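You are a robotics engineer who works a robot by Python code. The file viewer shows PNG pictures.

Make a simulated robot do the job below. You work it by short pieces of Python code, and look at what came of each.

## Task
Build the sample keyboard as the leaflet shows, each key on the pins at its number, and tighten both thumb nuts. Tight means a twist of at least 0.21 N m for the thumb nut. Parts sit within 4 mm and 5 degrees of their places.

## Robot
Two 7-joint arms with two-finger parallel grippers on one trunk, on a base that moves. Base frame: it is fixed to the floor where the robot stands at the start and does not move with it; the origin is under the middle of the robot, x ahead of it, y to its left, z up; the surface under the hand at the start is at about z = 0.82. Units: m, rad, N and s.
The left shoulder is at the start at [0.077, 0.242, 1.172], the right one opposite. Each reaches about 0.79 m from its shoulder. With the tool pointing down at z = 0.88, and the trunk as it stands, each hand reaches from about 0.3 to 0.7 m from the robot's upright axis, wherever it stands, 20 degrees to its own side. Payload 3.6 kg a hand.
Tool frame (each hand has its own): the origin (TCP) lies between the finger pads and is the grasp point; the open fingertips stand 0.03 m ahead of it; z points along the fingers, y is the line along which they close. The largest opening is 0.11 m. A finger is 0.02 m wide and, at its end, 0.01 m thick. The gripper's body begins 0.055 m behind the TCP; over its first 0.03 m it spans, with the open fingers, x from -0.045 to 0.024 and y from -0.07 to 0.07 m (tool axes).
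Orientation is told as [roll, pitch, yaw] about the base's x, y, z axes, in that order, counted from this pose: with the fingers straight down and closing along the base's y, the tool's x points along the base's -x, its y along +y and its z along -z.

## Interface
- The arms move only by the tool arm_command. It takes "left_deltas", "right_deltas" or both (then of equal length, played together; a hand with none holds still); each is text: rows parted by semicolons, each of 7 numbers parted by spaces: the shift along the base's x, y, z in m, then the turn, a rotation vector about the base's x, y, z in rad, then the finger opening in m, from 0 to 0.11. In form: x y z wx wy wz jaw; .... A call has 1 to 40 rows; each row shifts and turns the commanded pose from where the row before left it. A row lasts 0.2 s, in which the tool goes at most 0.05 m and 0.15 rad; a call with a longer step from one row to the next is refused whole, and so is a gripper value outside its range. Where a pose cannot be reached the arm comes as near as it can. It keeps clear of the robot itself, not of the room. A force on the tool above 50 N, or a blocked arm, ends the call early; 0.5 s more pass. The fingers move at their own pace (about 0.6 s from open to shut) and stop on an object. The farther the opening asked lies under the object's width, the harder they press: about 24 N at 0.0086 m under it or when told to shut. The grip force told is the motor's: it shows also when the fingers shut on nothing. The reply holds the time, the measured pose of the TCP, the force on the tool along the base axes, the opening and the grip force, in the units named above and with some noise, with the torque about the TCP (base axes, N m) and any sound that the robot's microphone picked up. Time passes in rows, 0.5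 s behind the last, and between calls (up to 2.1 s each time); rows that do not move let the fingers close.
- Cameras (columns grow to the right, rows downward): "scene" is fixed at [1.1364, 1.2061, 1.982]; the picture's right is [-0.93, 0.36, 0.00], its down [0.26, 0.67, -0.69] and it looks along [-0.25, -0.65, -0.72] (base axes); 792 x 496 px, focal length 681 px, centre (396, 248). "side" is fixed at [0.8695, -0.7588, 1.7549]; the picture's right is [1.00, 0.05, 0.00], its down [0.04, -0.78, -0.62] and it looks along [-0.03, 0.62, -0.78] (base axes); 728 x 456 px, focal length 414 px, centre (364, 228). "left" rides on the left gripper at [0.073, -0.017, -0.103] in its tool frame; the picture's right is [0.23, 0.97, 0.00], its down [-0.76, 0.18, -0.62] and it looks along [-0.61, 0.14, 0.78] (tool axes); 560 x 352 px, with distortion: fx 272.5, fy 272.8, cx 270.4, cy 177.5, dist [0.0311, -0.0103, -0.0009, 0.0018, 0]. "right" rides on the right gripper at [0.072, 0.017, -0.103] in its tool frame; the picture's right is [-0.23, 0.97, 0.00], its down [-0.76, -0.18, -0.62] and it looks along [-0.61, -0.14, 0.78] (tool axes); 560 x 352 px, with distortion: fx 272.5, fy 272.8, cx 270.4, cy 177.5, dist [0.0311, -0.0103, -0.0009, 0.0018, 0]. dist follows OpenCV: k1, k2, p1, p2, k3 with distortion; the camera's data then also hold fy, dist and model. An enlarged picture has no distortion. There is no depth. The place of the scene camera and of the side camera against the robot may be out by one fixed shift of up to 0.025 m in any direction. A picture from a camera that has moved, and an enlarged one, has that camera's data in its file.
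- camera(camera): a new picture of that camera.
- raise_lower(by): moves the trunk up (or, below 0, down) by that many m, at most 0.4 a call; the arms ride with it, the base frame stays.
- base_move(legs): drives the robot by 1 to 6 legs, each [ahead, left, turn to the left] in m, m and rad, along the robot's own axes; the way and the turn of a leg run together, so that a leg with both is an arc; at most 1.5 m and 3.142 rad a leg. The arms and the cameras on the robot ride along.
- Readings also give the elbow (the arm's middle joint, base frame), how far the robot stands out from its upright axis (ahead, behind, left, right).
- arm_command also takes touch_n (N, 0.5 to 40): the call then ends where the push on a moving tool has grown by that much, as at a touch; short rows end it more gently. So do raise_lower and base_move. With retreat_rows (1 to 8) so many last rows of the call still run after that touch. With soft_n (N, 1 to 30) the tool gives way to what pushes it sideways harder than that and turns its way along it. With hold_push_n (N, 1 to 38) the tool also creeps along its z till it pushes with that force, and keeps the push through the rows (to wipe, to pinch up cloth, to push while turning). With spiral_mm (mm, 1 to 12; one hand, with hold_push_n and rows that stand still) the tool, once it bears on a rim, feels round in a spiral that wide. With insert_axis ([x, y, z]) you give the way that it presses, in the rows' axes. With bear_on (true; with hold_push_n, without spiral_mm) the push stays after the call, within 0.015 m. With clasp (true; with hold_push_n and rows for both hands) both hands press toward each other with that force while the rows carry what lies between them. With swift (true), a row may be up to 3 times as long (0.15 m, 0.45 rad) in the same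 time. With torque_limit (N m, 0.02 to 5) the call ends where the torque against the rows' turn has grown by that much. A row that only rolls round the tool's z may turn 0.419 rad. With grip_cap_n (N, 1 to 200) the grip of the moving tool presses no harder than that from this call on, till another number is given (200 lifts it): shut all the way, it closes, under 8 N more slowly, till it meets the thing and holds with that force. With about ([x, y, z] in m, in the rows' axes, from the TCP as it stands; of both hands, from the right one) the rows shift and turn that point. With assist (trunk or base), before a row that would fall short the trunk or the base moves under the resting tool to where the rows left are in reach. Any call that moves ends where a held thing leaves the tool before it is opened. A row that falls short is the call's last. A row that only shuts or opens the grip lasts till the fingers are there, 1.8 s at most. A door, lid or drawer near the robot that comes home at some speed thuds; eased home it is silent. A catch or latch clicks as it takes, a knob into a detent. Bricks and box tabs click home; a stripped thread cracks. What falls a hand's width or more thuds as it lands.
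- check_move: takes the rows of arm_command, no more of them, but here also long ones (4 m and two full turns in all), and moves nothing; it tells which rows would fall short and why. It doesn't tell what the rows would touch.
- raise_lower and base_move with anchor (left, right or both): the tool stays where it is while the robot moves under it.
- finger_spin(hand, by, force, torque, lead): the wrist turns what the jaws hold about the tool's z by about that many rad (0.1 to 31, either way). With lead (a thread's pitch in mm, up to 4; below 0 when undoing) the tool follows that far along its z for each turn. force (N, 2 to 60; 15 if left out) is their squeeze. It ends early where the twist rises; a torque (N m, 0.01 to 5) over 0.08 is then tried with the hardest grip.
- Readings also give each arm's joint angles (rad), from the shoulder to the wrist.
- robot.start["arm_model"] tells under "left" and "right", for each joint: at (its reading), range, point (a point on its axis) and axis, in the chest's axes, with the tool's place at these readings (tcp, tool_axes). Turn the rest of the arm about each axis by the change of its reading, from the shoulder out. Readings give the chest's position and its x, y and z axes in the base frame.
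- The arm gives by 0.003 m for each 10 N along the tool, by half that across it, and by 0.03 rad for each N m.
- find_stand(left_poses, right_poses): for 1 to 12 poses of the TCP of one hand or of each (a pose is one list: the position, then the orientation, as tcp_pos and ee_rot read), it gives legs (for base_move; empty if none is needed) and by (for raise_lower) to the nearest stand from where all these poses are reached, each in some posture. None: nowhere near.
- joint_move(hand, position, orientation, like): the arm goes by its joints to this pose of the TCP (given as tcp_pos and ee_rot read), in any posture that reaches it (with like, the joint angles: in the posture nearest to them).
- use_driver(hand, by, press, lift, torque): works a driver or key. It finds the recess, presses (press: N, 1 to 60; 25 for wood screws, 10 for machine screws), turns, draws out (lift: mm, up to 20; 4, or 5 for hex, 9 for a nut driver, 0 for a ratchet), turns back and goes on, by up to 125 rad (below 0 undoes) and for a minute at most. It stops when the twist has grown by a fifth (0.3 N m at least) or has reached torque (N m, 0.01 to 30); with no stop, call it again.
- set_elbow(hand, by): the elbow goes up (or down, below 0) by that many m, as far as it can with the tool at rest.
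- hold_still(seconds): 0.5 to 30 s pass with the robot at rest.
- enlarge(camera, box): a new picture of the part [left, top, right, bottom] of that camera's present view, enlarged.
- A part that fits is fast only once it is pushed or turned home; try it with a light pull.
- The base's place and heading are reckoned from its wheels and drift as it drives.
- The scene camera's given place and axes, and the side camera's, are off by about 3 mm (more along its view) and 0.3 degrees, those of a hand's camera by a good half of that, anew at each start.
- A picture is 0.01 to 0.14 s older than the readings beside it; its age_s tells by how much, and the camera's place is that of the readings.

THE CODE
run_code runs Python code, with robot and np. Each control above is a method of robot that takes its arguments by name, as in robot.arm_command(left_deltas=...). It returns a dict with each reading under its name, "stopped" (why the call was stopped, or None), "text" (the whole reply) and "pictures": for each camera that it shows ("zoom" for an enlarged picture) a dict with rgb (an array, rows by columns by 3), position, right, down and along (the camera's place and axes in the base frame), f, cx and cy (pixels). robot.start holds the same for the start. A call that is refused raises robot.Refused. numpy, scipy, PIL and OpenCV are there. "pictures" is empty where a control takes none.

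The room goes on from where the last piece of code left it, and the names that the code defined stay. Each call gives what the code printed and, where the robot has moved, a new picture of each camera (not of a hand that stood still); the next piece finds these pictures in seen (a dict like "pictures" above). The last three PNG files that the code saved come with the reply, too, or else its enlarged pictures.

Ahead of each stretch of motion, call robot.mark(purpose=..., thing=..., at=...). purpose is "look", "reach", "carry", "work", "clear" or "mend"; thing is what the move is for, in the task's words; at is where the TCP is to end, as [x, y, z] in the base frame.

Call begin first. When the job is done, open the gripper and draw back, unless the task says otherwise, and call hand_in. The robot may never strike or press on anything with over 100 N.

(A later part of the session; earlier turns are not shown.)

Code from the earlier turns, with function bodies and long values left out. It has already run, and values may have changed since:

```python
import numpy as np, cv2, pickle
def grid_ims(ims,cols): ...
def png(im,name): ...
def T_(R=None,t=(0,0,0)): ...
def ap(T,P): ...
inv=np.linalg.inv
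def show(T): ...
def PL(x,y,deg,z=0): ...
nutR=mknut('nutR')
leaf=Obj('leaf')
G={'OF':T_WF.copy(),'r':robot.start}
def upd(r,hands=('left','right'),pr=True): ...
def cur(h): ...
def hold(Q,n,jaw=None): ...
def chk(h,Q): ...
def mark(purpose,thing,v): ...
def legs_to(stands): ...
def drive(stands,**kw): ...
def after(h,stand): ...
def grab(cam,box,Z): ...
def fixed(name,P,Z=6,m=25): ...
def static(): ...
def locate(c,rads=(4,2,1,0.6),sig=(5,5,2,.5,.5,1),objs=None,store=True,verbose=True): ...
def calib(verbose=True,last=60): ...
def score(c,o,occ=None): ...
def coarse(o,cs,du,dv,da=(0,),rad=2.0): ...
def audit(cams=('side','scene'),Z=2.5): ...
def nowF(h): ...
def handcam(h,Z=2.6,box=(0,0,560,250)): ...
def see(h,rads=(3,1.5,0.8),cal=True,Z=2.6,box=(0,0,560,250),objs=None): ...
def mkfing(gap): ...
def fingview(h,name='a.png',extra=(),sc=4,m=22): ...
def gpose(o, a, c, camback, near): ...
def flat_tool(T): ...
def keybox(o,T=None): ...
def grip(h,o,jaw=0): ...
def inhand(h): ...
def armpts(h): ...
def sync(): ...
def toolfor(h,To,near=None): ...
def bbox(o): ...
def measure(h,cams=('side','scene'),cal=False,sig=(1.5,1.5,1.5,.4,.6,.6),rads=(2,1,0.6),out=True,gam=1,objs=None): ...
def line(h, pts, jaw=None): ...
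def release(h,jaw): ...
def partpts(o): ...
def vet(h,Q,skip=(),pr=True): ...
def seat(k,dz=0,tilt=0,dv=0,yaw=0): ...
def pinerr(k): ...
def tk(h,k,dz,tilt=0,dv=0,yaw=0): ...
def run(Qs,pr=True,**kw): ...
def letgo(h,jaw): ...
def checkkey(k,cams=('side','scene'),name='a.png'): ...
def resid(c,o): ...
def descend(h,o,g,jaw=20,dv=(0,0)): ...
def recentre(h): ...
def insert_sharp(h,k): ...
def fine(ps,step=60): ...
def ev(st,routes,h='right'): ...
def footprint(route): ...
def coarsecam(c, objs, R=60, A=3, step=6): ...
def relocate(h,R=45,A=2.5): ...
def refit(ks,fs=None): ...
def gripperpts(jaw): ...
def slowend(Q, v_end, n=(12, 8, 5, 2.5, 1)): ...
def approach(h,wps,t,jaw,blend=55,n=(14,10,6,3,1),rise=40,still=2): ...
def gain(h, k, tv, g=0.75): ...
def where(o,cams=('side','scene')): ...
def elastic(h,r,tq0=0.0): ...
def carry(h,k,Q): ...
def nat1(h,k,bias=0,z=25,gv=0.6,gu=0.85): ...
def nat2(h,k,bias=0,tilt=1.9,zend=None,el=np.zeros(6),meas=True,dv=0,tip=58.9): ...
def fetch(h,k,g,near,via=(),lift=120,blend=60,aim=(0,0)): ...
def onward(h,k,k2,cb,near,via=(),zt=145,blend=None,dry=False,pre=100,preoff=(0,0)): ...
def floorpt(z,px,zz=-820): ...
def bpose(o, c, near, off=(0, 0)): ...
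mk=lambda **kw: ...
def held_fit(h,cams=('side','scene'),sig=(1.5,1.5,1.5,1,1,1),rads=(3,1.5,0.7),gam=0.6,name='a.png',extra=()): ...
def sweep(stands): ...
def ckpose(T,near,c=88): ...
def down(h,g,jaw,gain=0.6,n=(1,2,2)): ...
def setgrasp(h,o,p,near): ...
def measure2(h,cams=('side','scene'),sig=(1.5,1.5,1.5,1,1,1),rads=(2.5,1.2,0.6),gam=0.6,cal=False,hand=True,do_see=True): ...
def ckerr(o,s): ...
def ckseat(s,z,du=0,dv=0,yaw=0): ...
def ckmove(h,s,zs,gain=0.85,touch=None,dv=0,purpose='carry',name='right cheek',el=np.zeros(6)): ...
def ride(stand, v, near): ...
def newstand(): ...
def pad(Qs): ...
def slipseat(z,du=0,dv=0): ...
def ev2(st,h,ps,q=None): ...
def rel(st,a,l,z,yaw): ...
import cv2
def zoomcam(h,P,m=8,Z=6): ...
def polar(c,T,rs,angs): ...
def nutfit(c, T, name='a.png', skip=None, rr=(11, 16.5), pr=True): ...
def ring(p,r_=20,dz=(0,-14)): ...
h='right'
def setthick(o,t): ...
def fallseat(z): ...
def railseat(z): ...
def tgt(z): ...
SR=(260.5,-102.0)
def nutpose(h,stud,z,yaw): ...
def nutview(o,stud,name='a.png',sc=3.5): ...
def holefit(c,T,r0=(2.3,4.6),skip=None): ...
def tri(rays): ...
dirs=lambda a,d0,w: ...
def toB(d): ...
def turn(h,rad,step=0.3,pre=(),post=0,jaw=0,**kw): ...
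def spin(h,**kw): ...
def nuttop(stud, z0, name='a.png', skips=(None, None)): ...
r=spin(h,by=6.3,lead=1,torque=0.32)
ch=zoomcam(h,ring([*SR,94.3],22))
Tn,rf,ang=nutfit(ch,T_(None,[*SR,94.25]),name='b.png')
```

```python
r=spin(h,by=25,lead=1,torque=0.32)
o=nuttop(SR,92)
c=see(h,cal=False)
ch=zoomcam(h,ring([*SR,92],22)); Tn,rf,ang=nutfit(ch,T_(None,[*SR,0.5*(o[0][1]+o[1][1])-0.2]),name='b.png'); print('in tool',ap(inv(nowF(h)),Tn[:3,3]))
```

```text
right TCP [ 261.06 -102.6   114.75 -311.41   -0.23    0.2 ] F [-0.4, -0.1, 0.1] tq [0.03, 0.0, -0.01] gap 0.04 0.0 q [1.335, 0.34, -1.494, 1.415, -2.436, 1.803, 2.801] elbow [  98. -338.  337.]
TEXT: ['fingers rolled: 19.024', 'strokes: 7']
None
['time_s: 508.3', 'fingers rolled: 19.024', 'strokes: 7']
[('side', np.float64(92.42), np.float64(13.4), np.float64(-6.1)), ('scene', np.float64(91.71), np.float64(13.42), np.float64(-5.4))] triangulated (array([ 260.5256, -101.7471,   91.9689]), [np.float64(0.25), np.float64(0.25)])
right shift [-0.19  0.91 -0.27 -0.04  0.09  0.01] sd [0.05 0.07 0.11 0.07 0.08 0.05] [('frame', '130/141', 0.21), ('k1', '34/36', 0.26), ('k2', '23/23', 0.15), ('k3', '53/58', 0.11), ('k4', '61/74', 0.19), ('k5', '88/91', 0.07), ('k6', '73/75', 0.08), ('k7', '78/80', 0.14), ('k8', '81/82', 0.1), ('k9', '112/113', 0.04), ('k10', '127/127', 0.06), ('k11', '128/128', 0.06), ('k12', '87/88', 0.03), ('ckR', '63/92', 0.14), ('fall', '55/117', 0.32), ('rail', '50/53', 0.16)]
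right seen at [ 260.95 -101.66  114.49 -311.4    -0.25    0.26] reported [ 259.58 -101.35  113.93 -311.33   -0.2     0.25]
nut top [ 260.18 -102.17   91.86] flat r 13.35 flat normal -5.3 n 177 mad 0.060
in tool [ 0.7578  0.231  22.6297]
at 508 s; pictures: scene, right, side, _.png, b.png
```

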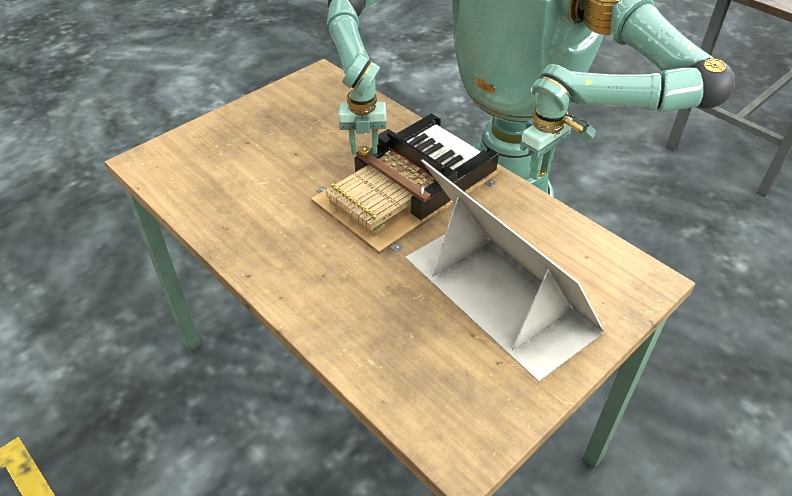

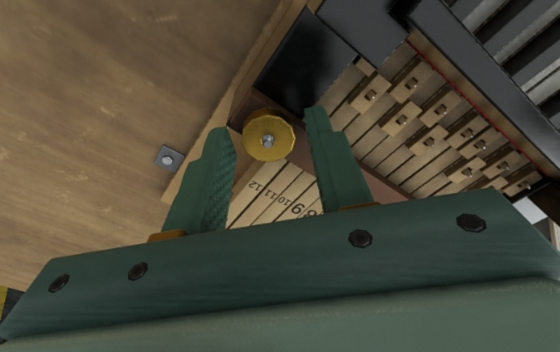

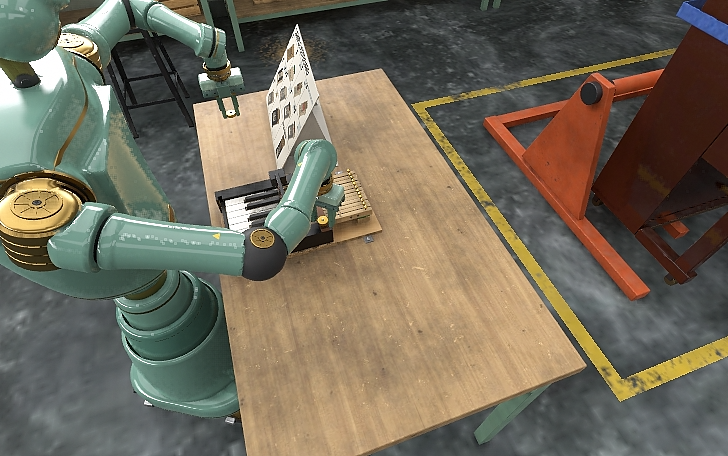

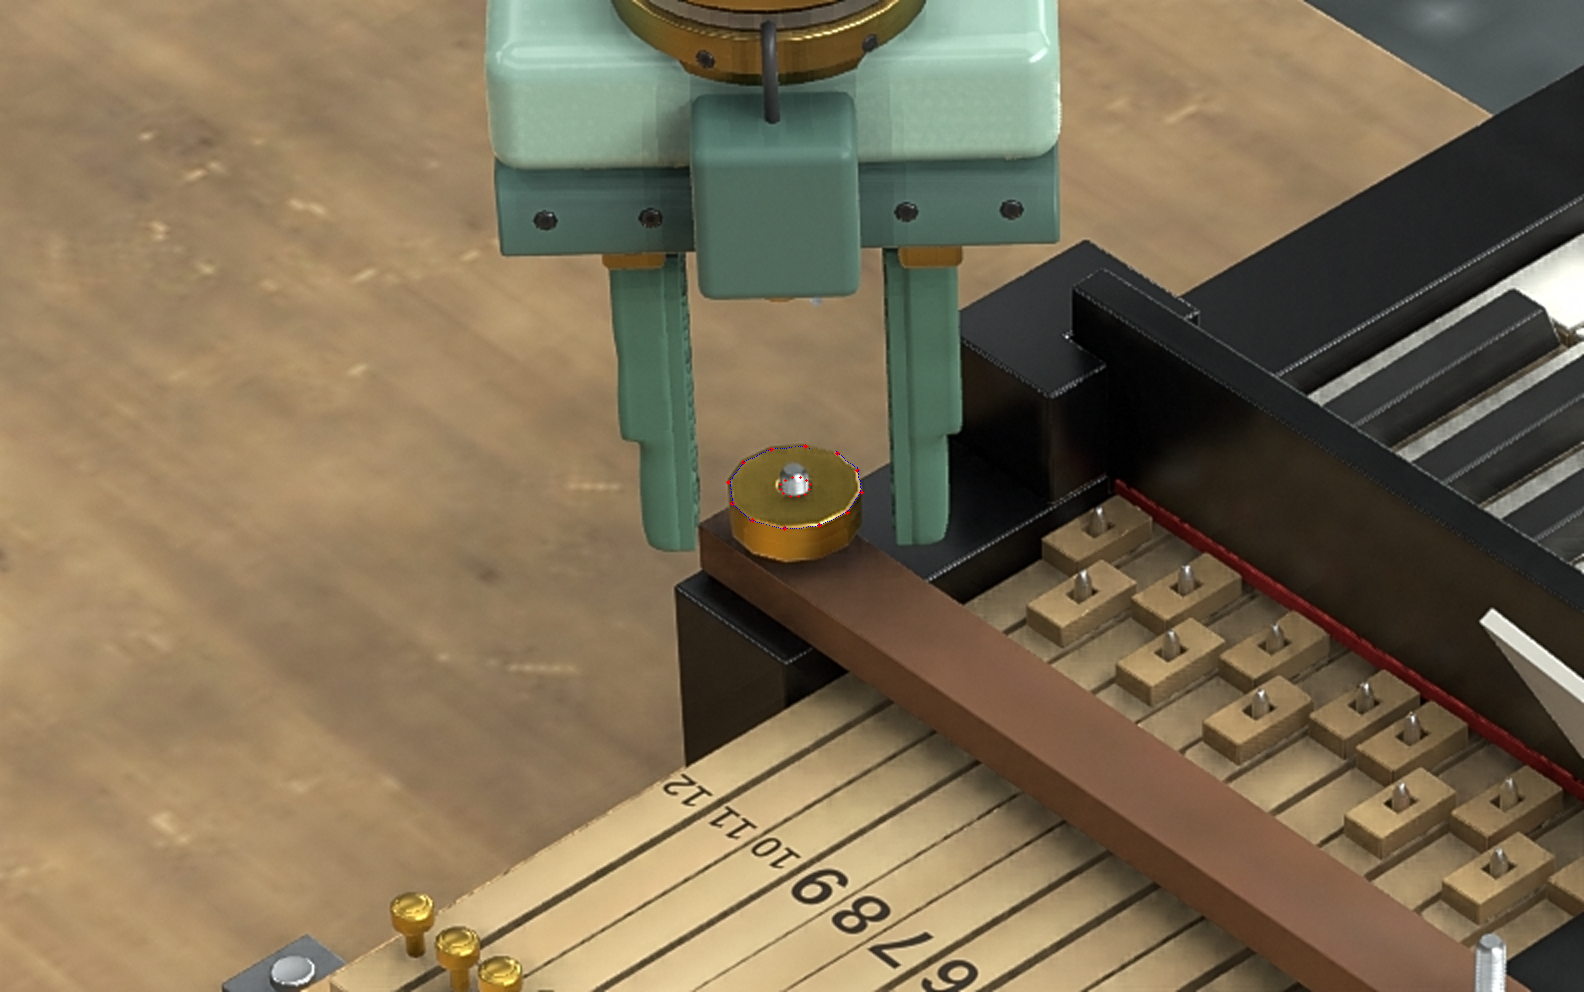

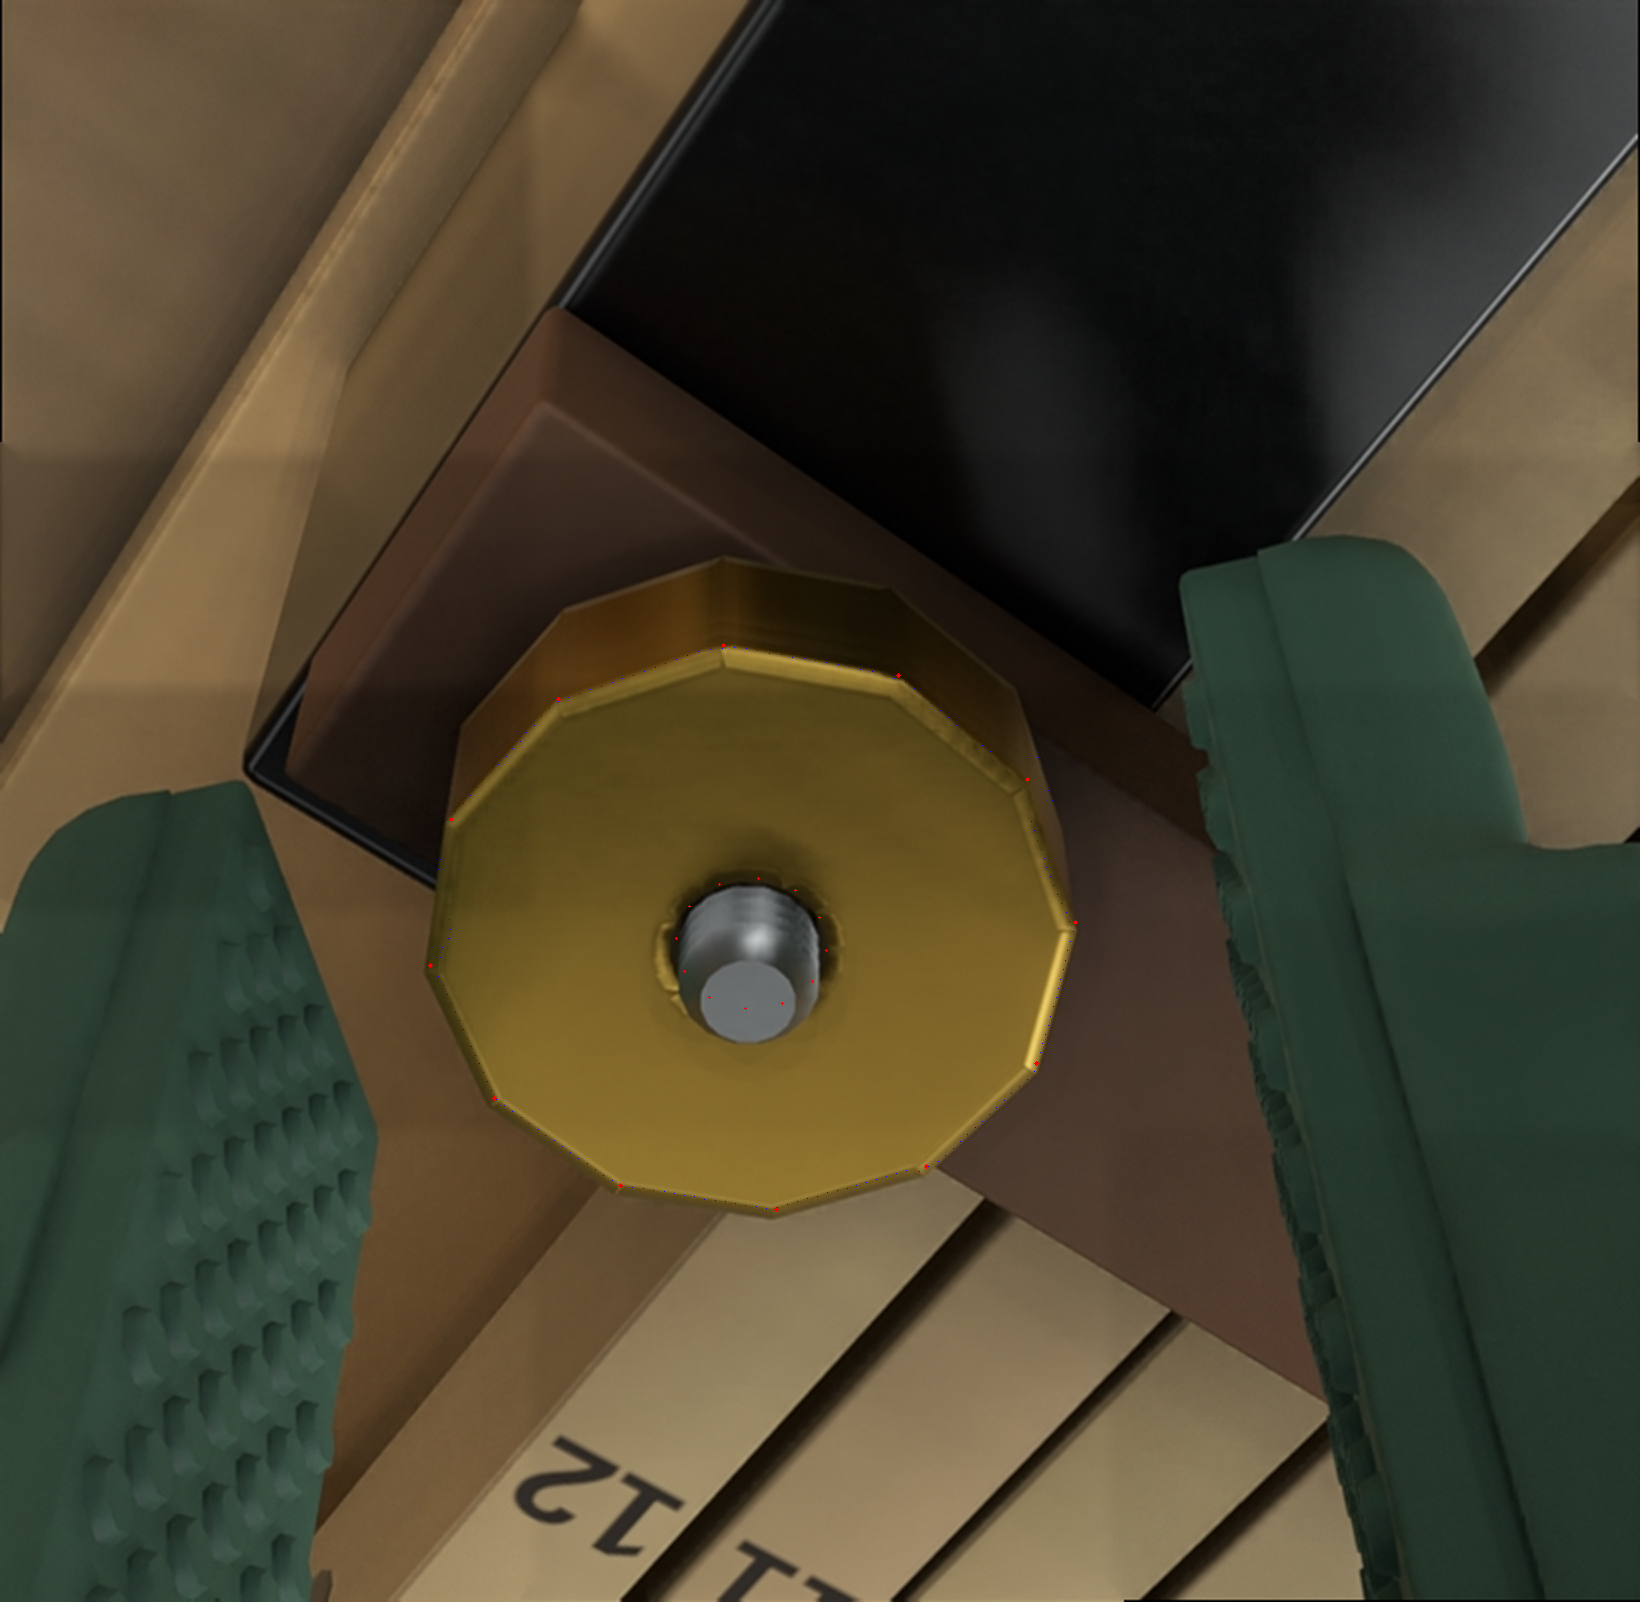

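```python
print(r['text'][-500:])
r=spin(h,by=6,lead=0.8,torque=0.32)
print(r['text'][-700:])
o=nuttop(SR,92)
```

```text
42, 0.34]
right_torque: [0.03, 0.0, -0.01]
right_finger_gap: 0.04
right_finger_force: 0.0
right_joint angles: [1.335, 0.34, -1.494, 1.415, -2.436, 1.803, 2.801]
right_elbow: [0.6258, -0.3688, 1.1577]
trunk travel left (down, up): [-0.367, 0.396]
robot x, y, heading: [0.2033, -0.1706, 0.314]
stands out: [0.56, 0.277, 0.606, 0.385]
chest position: [0.2351, -0.161, 1.2525]
chest axes: [[0.9465, 0.3087, -0.0943], [-0.3101, 0.9507, -0.0002], [0.0896, 0.0294, 0.9955]]
fingers rolled: 19.024
strokes: 7
right TCP [ 261.51 -103.16  115.82 -294.95   -0.57    0.55] F [0.6, -0.3, 0.1] tq [0.05, -0.03, -0.01] gap 0.042 0.1 q [1.382, 0.342, -1.562, 1.415, -2.36, 1.754, 2.548] elbow [ 105. -339.  347.]
TEXT: ['fingers rolled: 6.004', 'strokes: 3']
None
['time_s: 535.7', 'fingers rolled: 6.004', 'strokes: 3']
4, -1.827, -0.063]
left_elbow: [0.1748, 0.3882, 1.2315]
right_tcp_pos: [0.7056, -0.0947, 0.9342]
right_ee_rot: [0.004, 0.009, 1.455]
right_wrist_force: [0.6, -0.3, 0.1]
right_mean force: [-0.16, -0.21, 0.14]
right_torque: [0.05, -0.03, -0.01]
right_finger_gap: 0.042
right_finger_force: 0.1
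right_joint angles: [1.382, 0.342, -1.562, 1.415, -2.36, 1.754, 2.548]
right_elbow: [0.6325, -0.367, 1.1681]
trunk travel left (down, up): [-0.367, 0.396]
robot x, y, heading: [0.2034, -0.1706, 0.314]
stands out: [0.563, 0.277, 0.606, 0.382]
chest position: [0.2351, -0.161, 1.2525]
chest axes: [[0.9465, 0.3087, -0.0943], [-0.3101, 0.9507, -0.0002], [0.0896, 0.0294, 0.9955]]
fingers rolled: 6.004
strokes: 3
[('side', np.float64(92.38), np.float64(13.46), np.float64(-6.4)), ('scene', np.float64(91.74), np.float64(13.42), np.float64(-6.3))] triangulated (array([ 260.5215, -101.7638,   91.9728]), [np.float64(0.21), np.float64(0.21)])
at 536 s; pictures: scene, right, side, _.png
```

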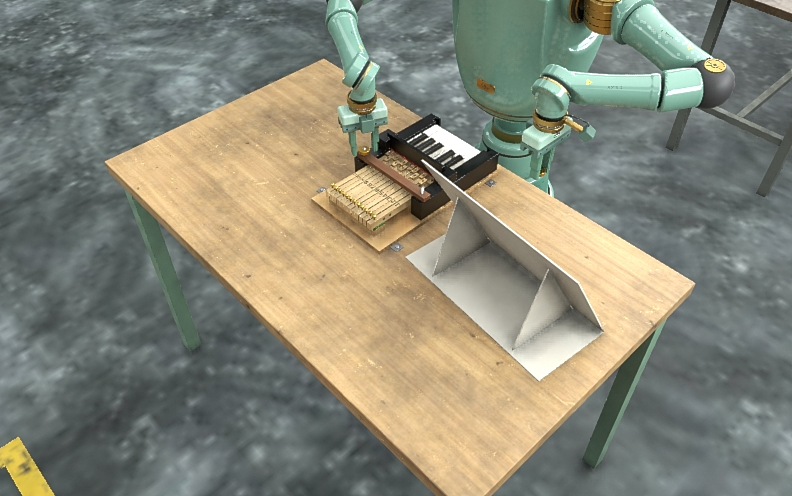

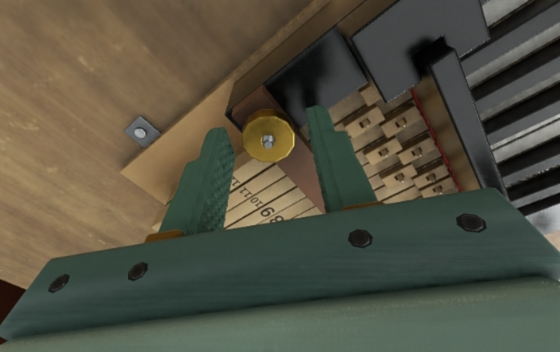

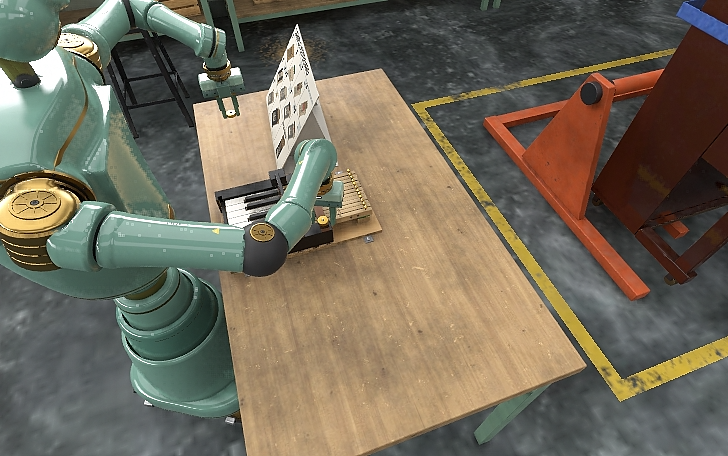

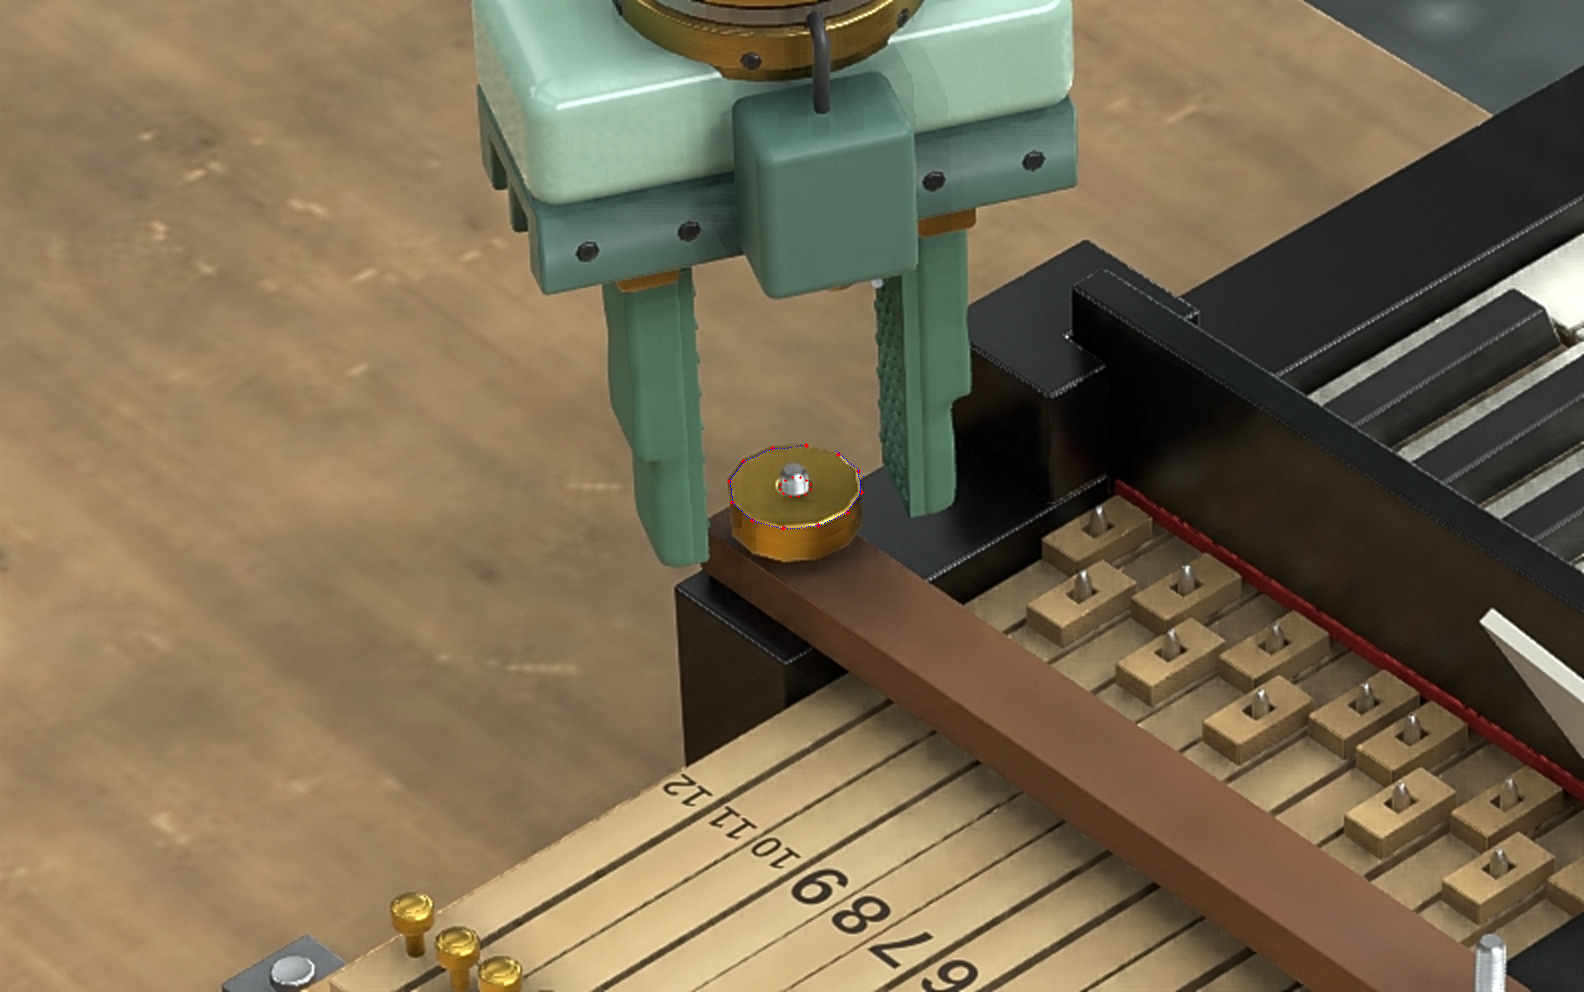

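```python
c=see(h,cal=False); v=cur(h)
nutR.T=PL(*SR,-6.3,77.9)
g=np.r_[260.5,-101.9,112.6,-246.3,0,0]
Q=hold(line(h,[(g,6)],34),2)
mark('work','thumb nut',g)
r=run({h:Q})
c=see(h,cal=False)
ch=zoomcam(h,ring([*SR,92],22)); Tn,rf,ang=nutfit(ch,T_(None,[*SR,91.9]),name='b.png'); print('in tool',ap(inv(nowF(h)),Tn[:3,3]))
```

```text
right shift [-0.95  1.01 -0.19  0.03 -0.08  0.04] sd [0.05 0.07 0.1  0.08 0.07 0.05] [('frame', '165/166', 0.24), ('k4', '2/2', 0.08), ('k5', '77/78', 0.38), ('k6', '69/72', 0.16), ('k7', '72/75', 0.13), ('k8', '75/75', 0.12), ('k9', '115/115', 0.03), ('k10', '127/127', 0.07), ('k11', '95/95', 0.08), ('k12', '63/63', 0.1), ('ckL', '3/5', 0.01), ('ckR', '86/96', 0.12), ('back', '3/3', 0.57), ('fall', '90/110', 0.7), ('rail', '40/41', 0.2)]
right seen at [ 260.5  -102.18  115.62 -294.92   -0.55    0.51] reported [ 260.14 -102.85  115.26 -294.88   -0.53    0.55]
TEXT: ["right joints allow a turn about the tool's z of: [1.571, -4.887]"]
right rows 8 read-cmd [ 0.33 -0.28 -0.57 -0.24  0.04 -0.09] F [0.02, -0.54, 0.22] tq [-0.01, 0.01, 0.0] gap 0.0338 q [1.45, 0.344, -1.677, 1.421, -2.236, 1.632, 1.775] elbow [ 104. -340.  366.]
right shift [ 0.66 -0.45 -0.37 -0.04 -0.03 -0.19] sd [0.06 0.06 0.08 0.07 0.05 0.04] [('frame', '235/236', 0.19), ('k3', '23/23', 0.01), ('k4', '21/21', 0.24), ('k5', '55/66', 0.04), ('k6', '61/61', 0.04), ('k7', '40/40', 0.14), ('k8', '51/51', 0.06), ('k9', '101/104', 0.05), ('k10', '124/129', 0.09), ('k11', '113/114', 0.06), ('k12', '143/143', 0.22), ('ckR', '133/151', 0.19), ('back', '18/18', 0.41), ('fall', '8/11', 0.38), ('rail', '67/67', 0.05)]
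right seen at [ 261.11 -102.32  112.23 -246.65    0.02   -0.1 ] reported [ 260.47 -102.85  111.67 -246.5     0.07   -0.04]
nut top [ 260.43 -101.76   91.9 ] flat r 12.94 flat normal -6.4 n 180 mad 0.051
in tool [-0.7943  0.4419 20.3338]
at 537 s; pictures: scene, right, side, b.png
```

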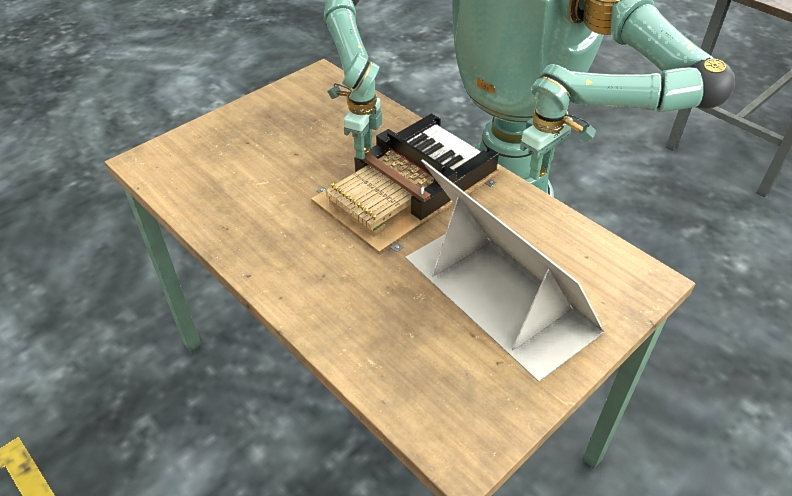

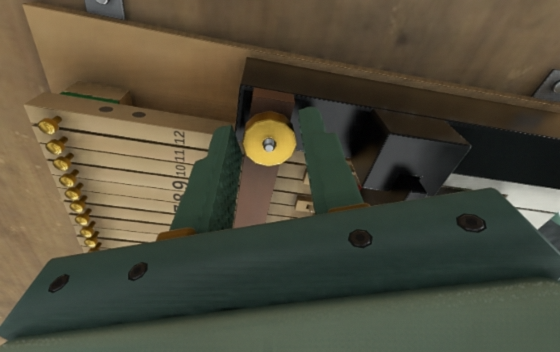

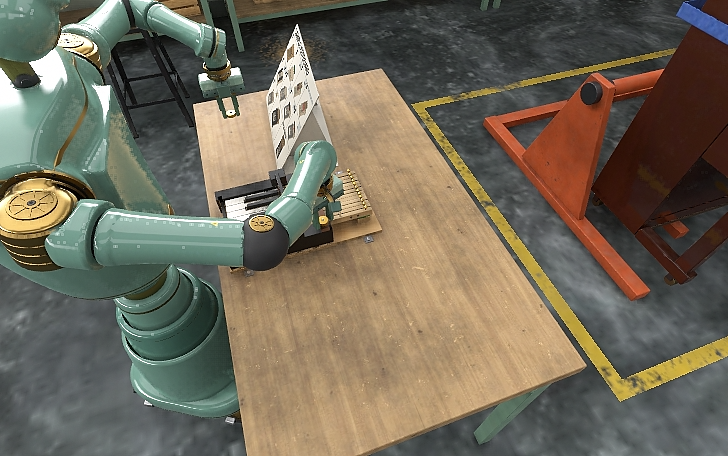

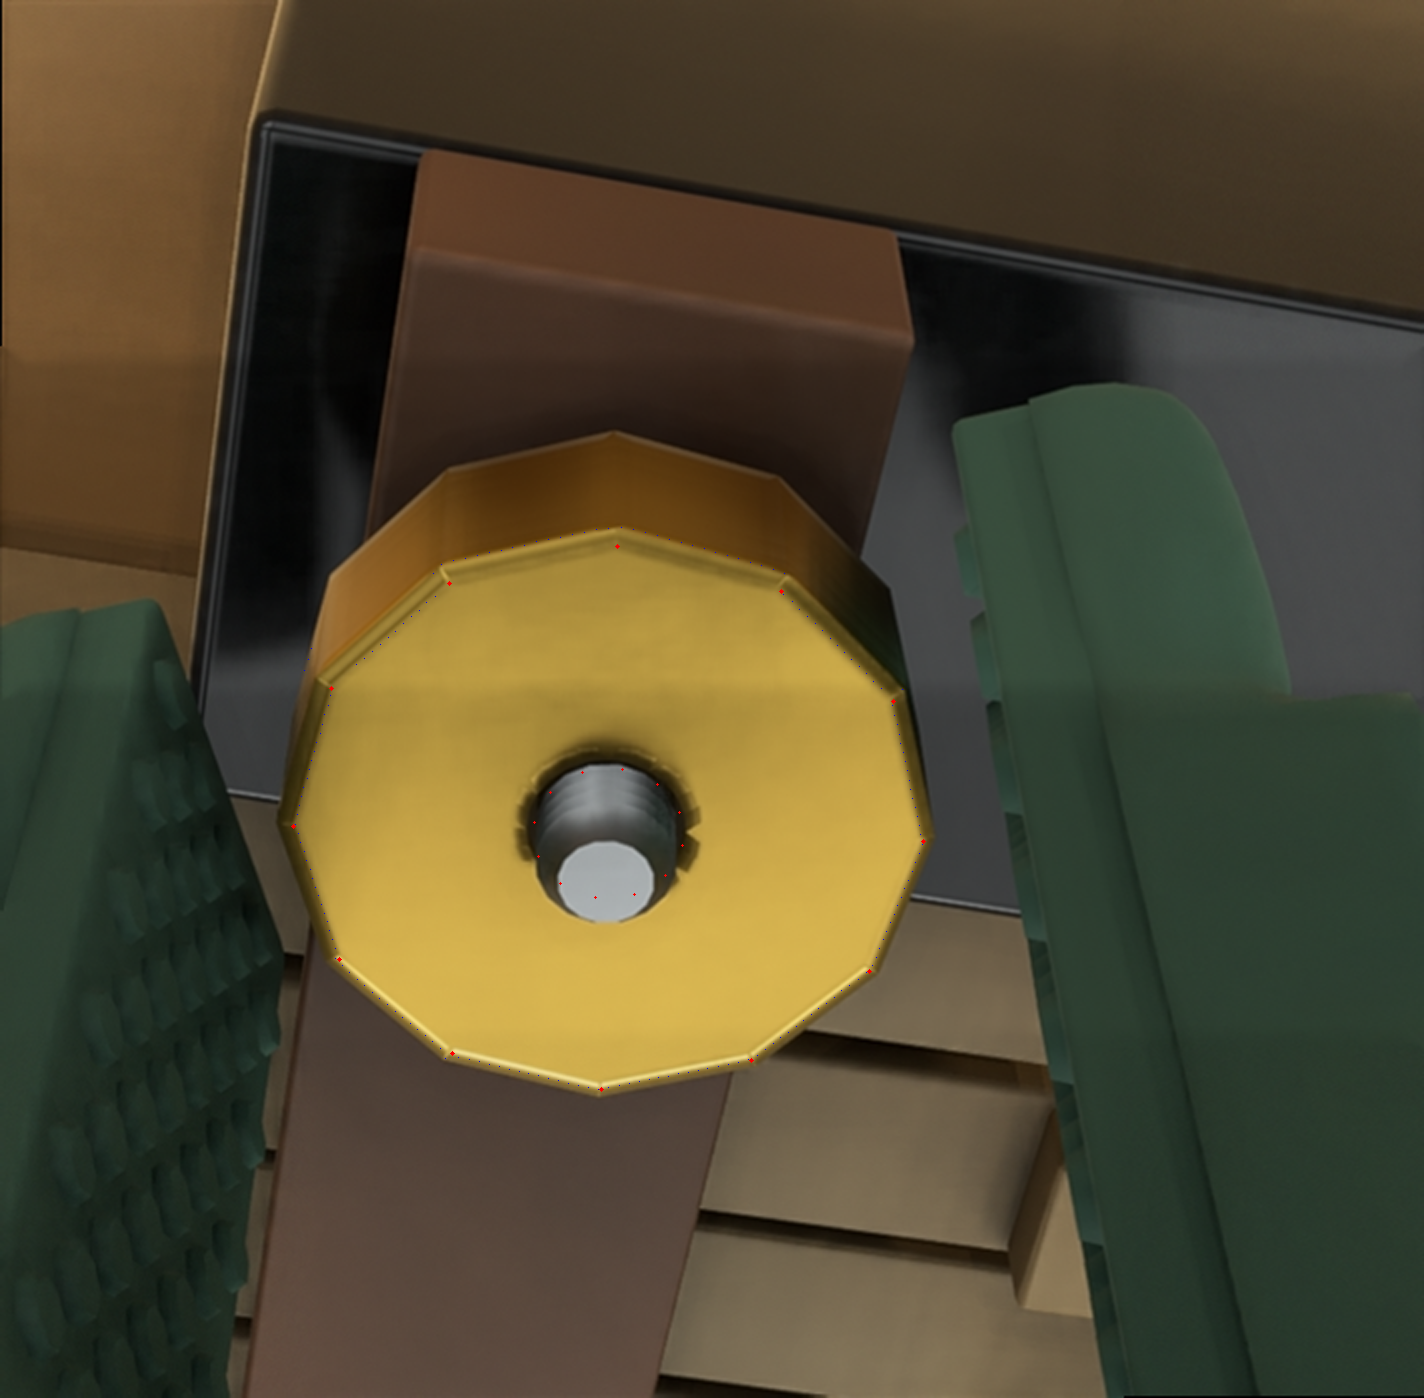

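```python
r=turn(h,0.6,step=0.02,pre=[(0,0,0)],jaw=0,torque_limit=0.3)
print(r['text'][r['text'].find('right_tcp'):])
ch=zoomcam(h,ring([*SR,92],22)); Tn,rf,ang=nutfit(ch,T_(None,[*SR,91.9]),name='b.png',skip=lambda a: abs(((np.degrees(a)-cur(h)[3])%180)-90)<35); print('in tool',ap(inv(nowF(h)),Tn[:3,3]),cur(h))
```

```text
right TCP [ 260.03 -101.64  112.82 -254.3    -0.      0.03] F [0.8, 2.0, 0.3] tq [0.07, 0.04, -0.05] gap 0.0252 24.0 q [1.438, 0.347, -1.658, 1.422, -2.255, 1.649, 1.899] elbow [ 107. -340.  361.]
STOPPED: stopped in row 9 (right hand): the torque grew by the amount asked; the commanded pose is now the measured one
TEXT: ["right joints allow a turn about the tool's z of: [1.396, -5.061]", 'stopped in row 9 (right hand): the torque grew by the amount asked; the commanded pose is now the measured one']
stopped in row 9 (right hand): the torque grew by the amount asked; the commanded pose is now the measured one
right_tcp_pos: [0.7046, -0.0949, 0.9305]
right_ee_rot: [0.001, -0.001, 2.166]
right_wrist_force: [0.8, 2.0, 0.3]
right_torque: [0.07, 0.04, -0.05]
right_finger_gap: 0.0252
right_finger_force: 24.0
right_joint angles: [1.438, 0.347, -1.658, 1.422, -2.255, 1.649, 1.899]
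right_elbow: [0.6346, -0.3675, 1.182]
right joints allow a turn about the tool's z of: [1.396, -5.061]
trunk travel left (down, up): [-0.367, 0.396]
robot x, y, heading: [0.2034, -0.1706, 0.314]
stands out: [0.562, 0.277, 0.607, 0.387]
chest position: [0.2352, -0.1606, 1.2525]
chest axes: [[0.9464, 0.3088, -0.0945], [-0.3102, 0.9507, -0.0004], [0.0897, 0.0297, 0.9955]]
stopped in row 9 (right hand): the torque grew by the amount asked; the commanded pose is now the measured one
nut top [ 259.8  -101.19   91.9 ] flat r 13.46 flat normal -6.5 n 106 mad 0.038
in tool [-0.4885  0.0792 20.9198] [ 260.0252 -101.6412  112.8197 -254.2968   -0.0048    0.0327]
at 540 s; pictures: scene, right, side, b.png
```

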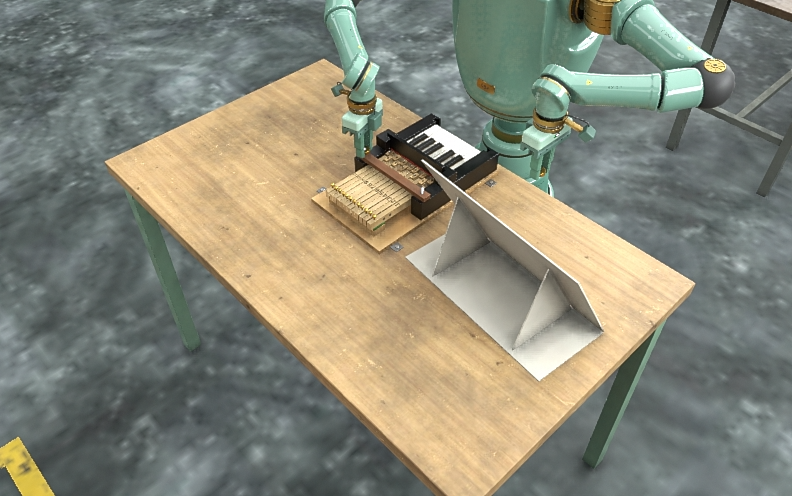

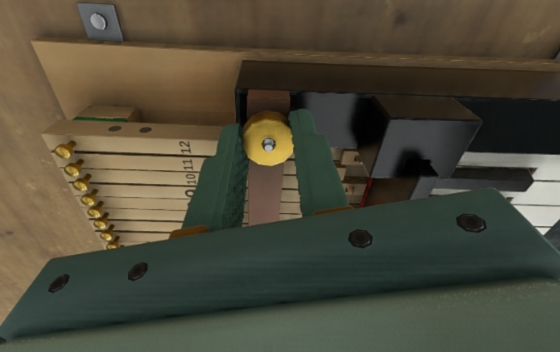

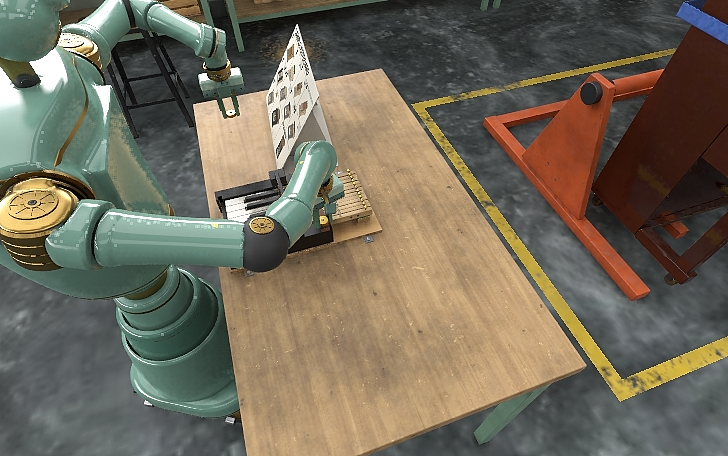

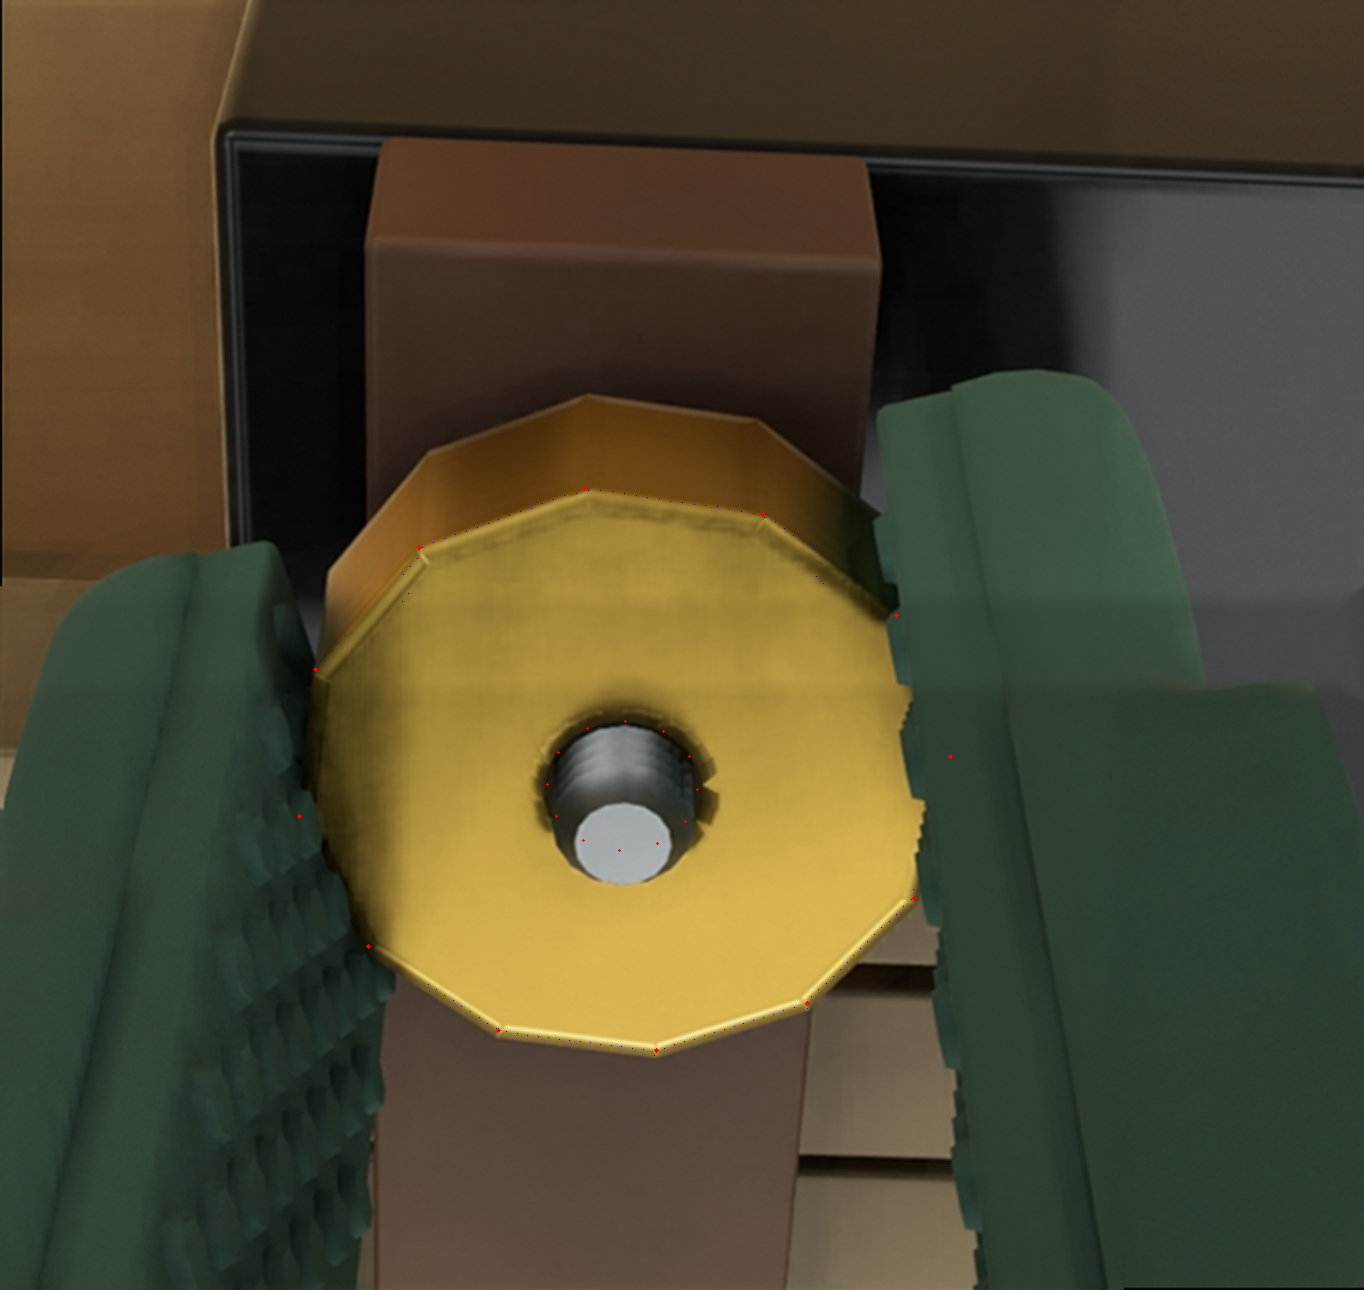

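```python
print(show(leaf.T),leaf.boxes,len(leaf.edges))
(a_,b_)=leaf.boxes[0]
Cn=ap(leaf.T,[[x,y,z] for x in (a_[0],b_[0]) for y in (a_[1],b_[1]) for z in (a_[2],b_[2])]); print(np.round(Cn,1))
P=[[194,196,0],[341,177,265],[260,102,90],[350,260,265]]
ims=[]
for n in ('side','scene'):
    q=fixed(n,P,4); im=q.img.copy()
    for i in range(8):
        for j in range(i):
            if bin(i^j).count('1')==1:
                for p in q.proj(Cn[i]+(Cn[j]-Cn[i])*np.linspace(0,1,60)[:,None]): cv2.circle(im,tuple(int(round(x)) for x in p),1,(255,0,0),-1)
    ims.append(im)
png(grid_ims(ims,2),'c.png')
P=ap(nowF('left'),[[x,y,z] for x in (-110,110) for y in (-90,90) for z in (-200,40)])
box=lambda x,y,z:[np.array([a,b,c_]) for a in x for b in y for c_ in z]
BODY=[box((-25,25),(-70,70),(-104,-55)),box((-47,-24),(-17,17),(-105,-62)),box((62,103),(-38,2),(-136,-95))]
ims=[]
for n in ('side','scene'):
    q=fixed(n,P,4); im=q.img.copy()
    for B in BODY:
        W=ap(nowF('left'),B)
        for i in range(8):
            for j in range(i):
                if bin(i^j).count('1')==1:
                    for p in q.proj(W[i]+(W[j]-W[i])*np.linspace(0,1,16)[:,None]): cv2.circle(im,tuple(int(round(x)) for x in p),1,(255,0,0),-1)
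    ims.append(im)
png(grid_ims(ims,2),'d.png')
```

```text
xyz [212. 402.   0.] rpy [ 0.   29.35 -5.3 ] [(array([  -3., -209.,    0.]), array([  3., 209., 305.]))] 0
[[190.1 194.1   1.5]
 [338.9 180.3 267.3]
 [228.7 610.3   1.5]
 [377.5 596.5 267.3]
 [195.3 193.7  -1.5]
 [344.1 179.8 264.4]
 [233.9 609.9  -1.5]
 [382.8 596.1 264.4]]
at 540 s; pictures: c.png, d.png
```

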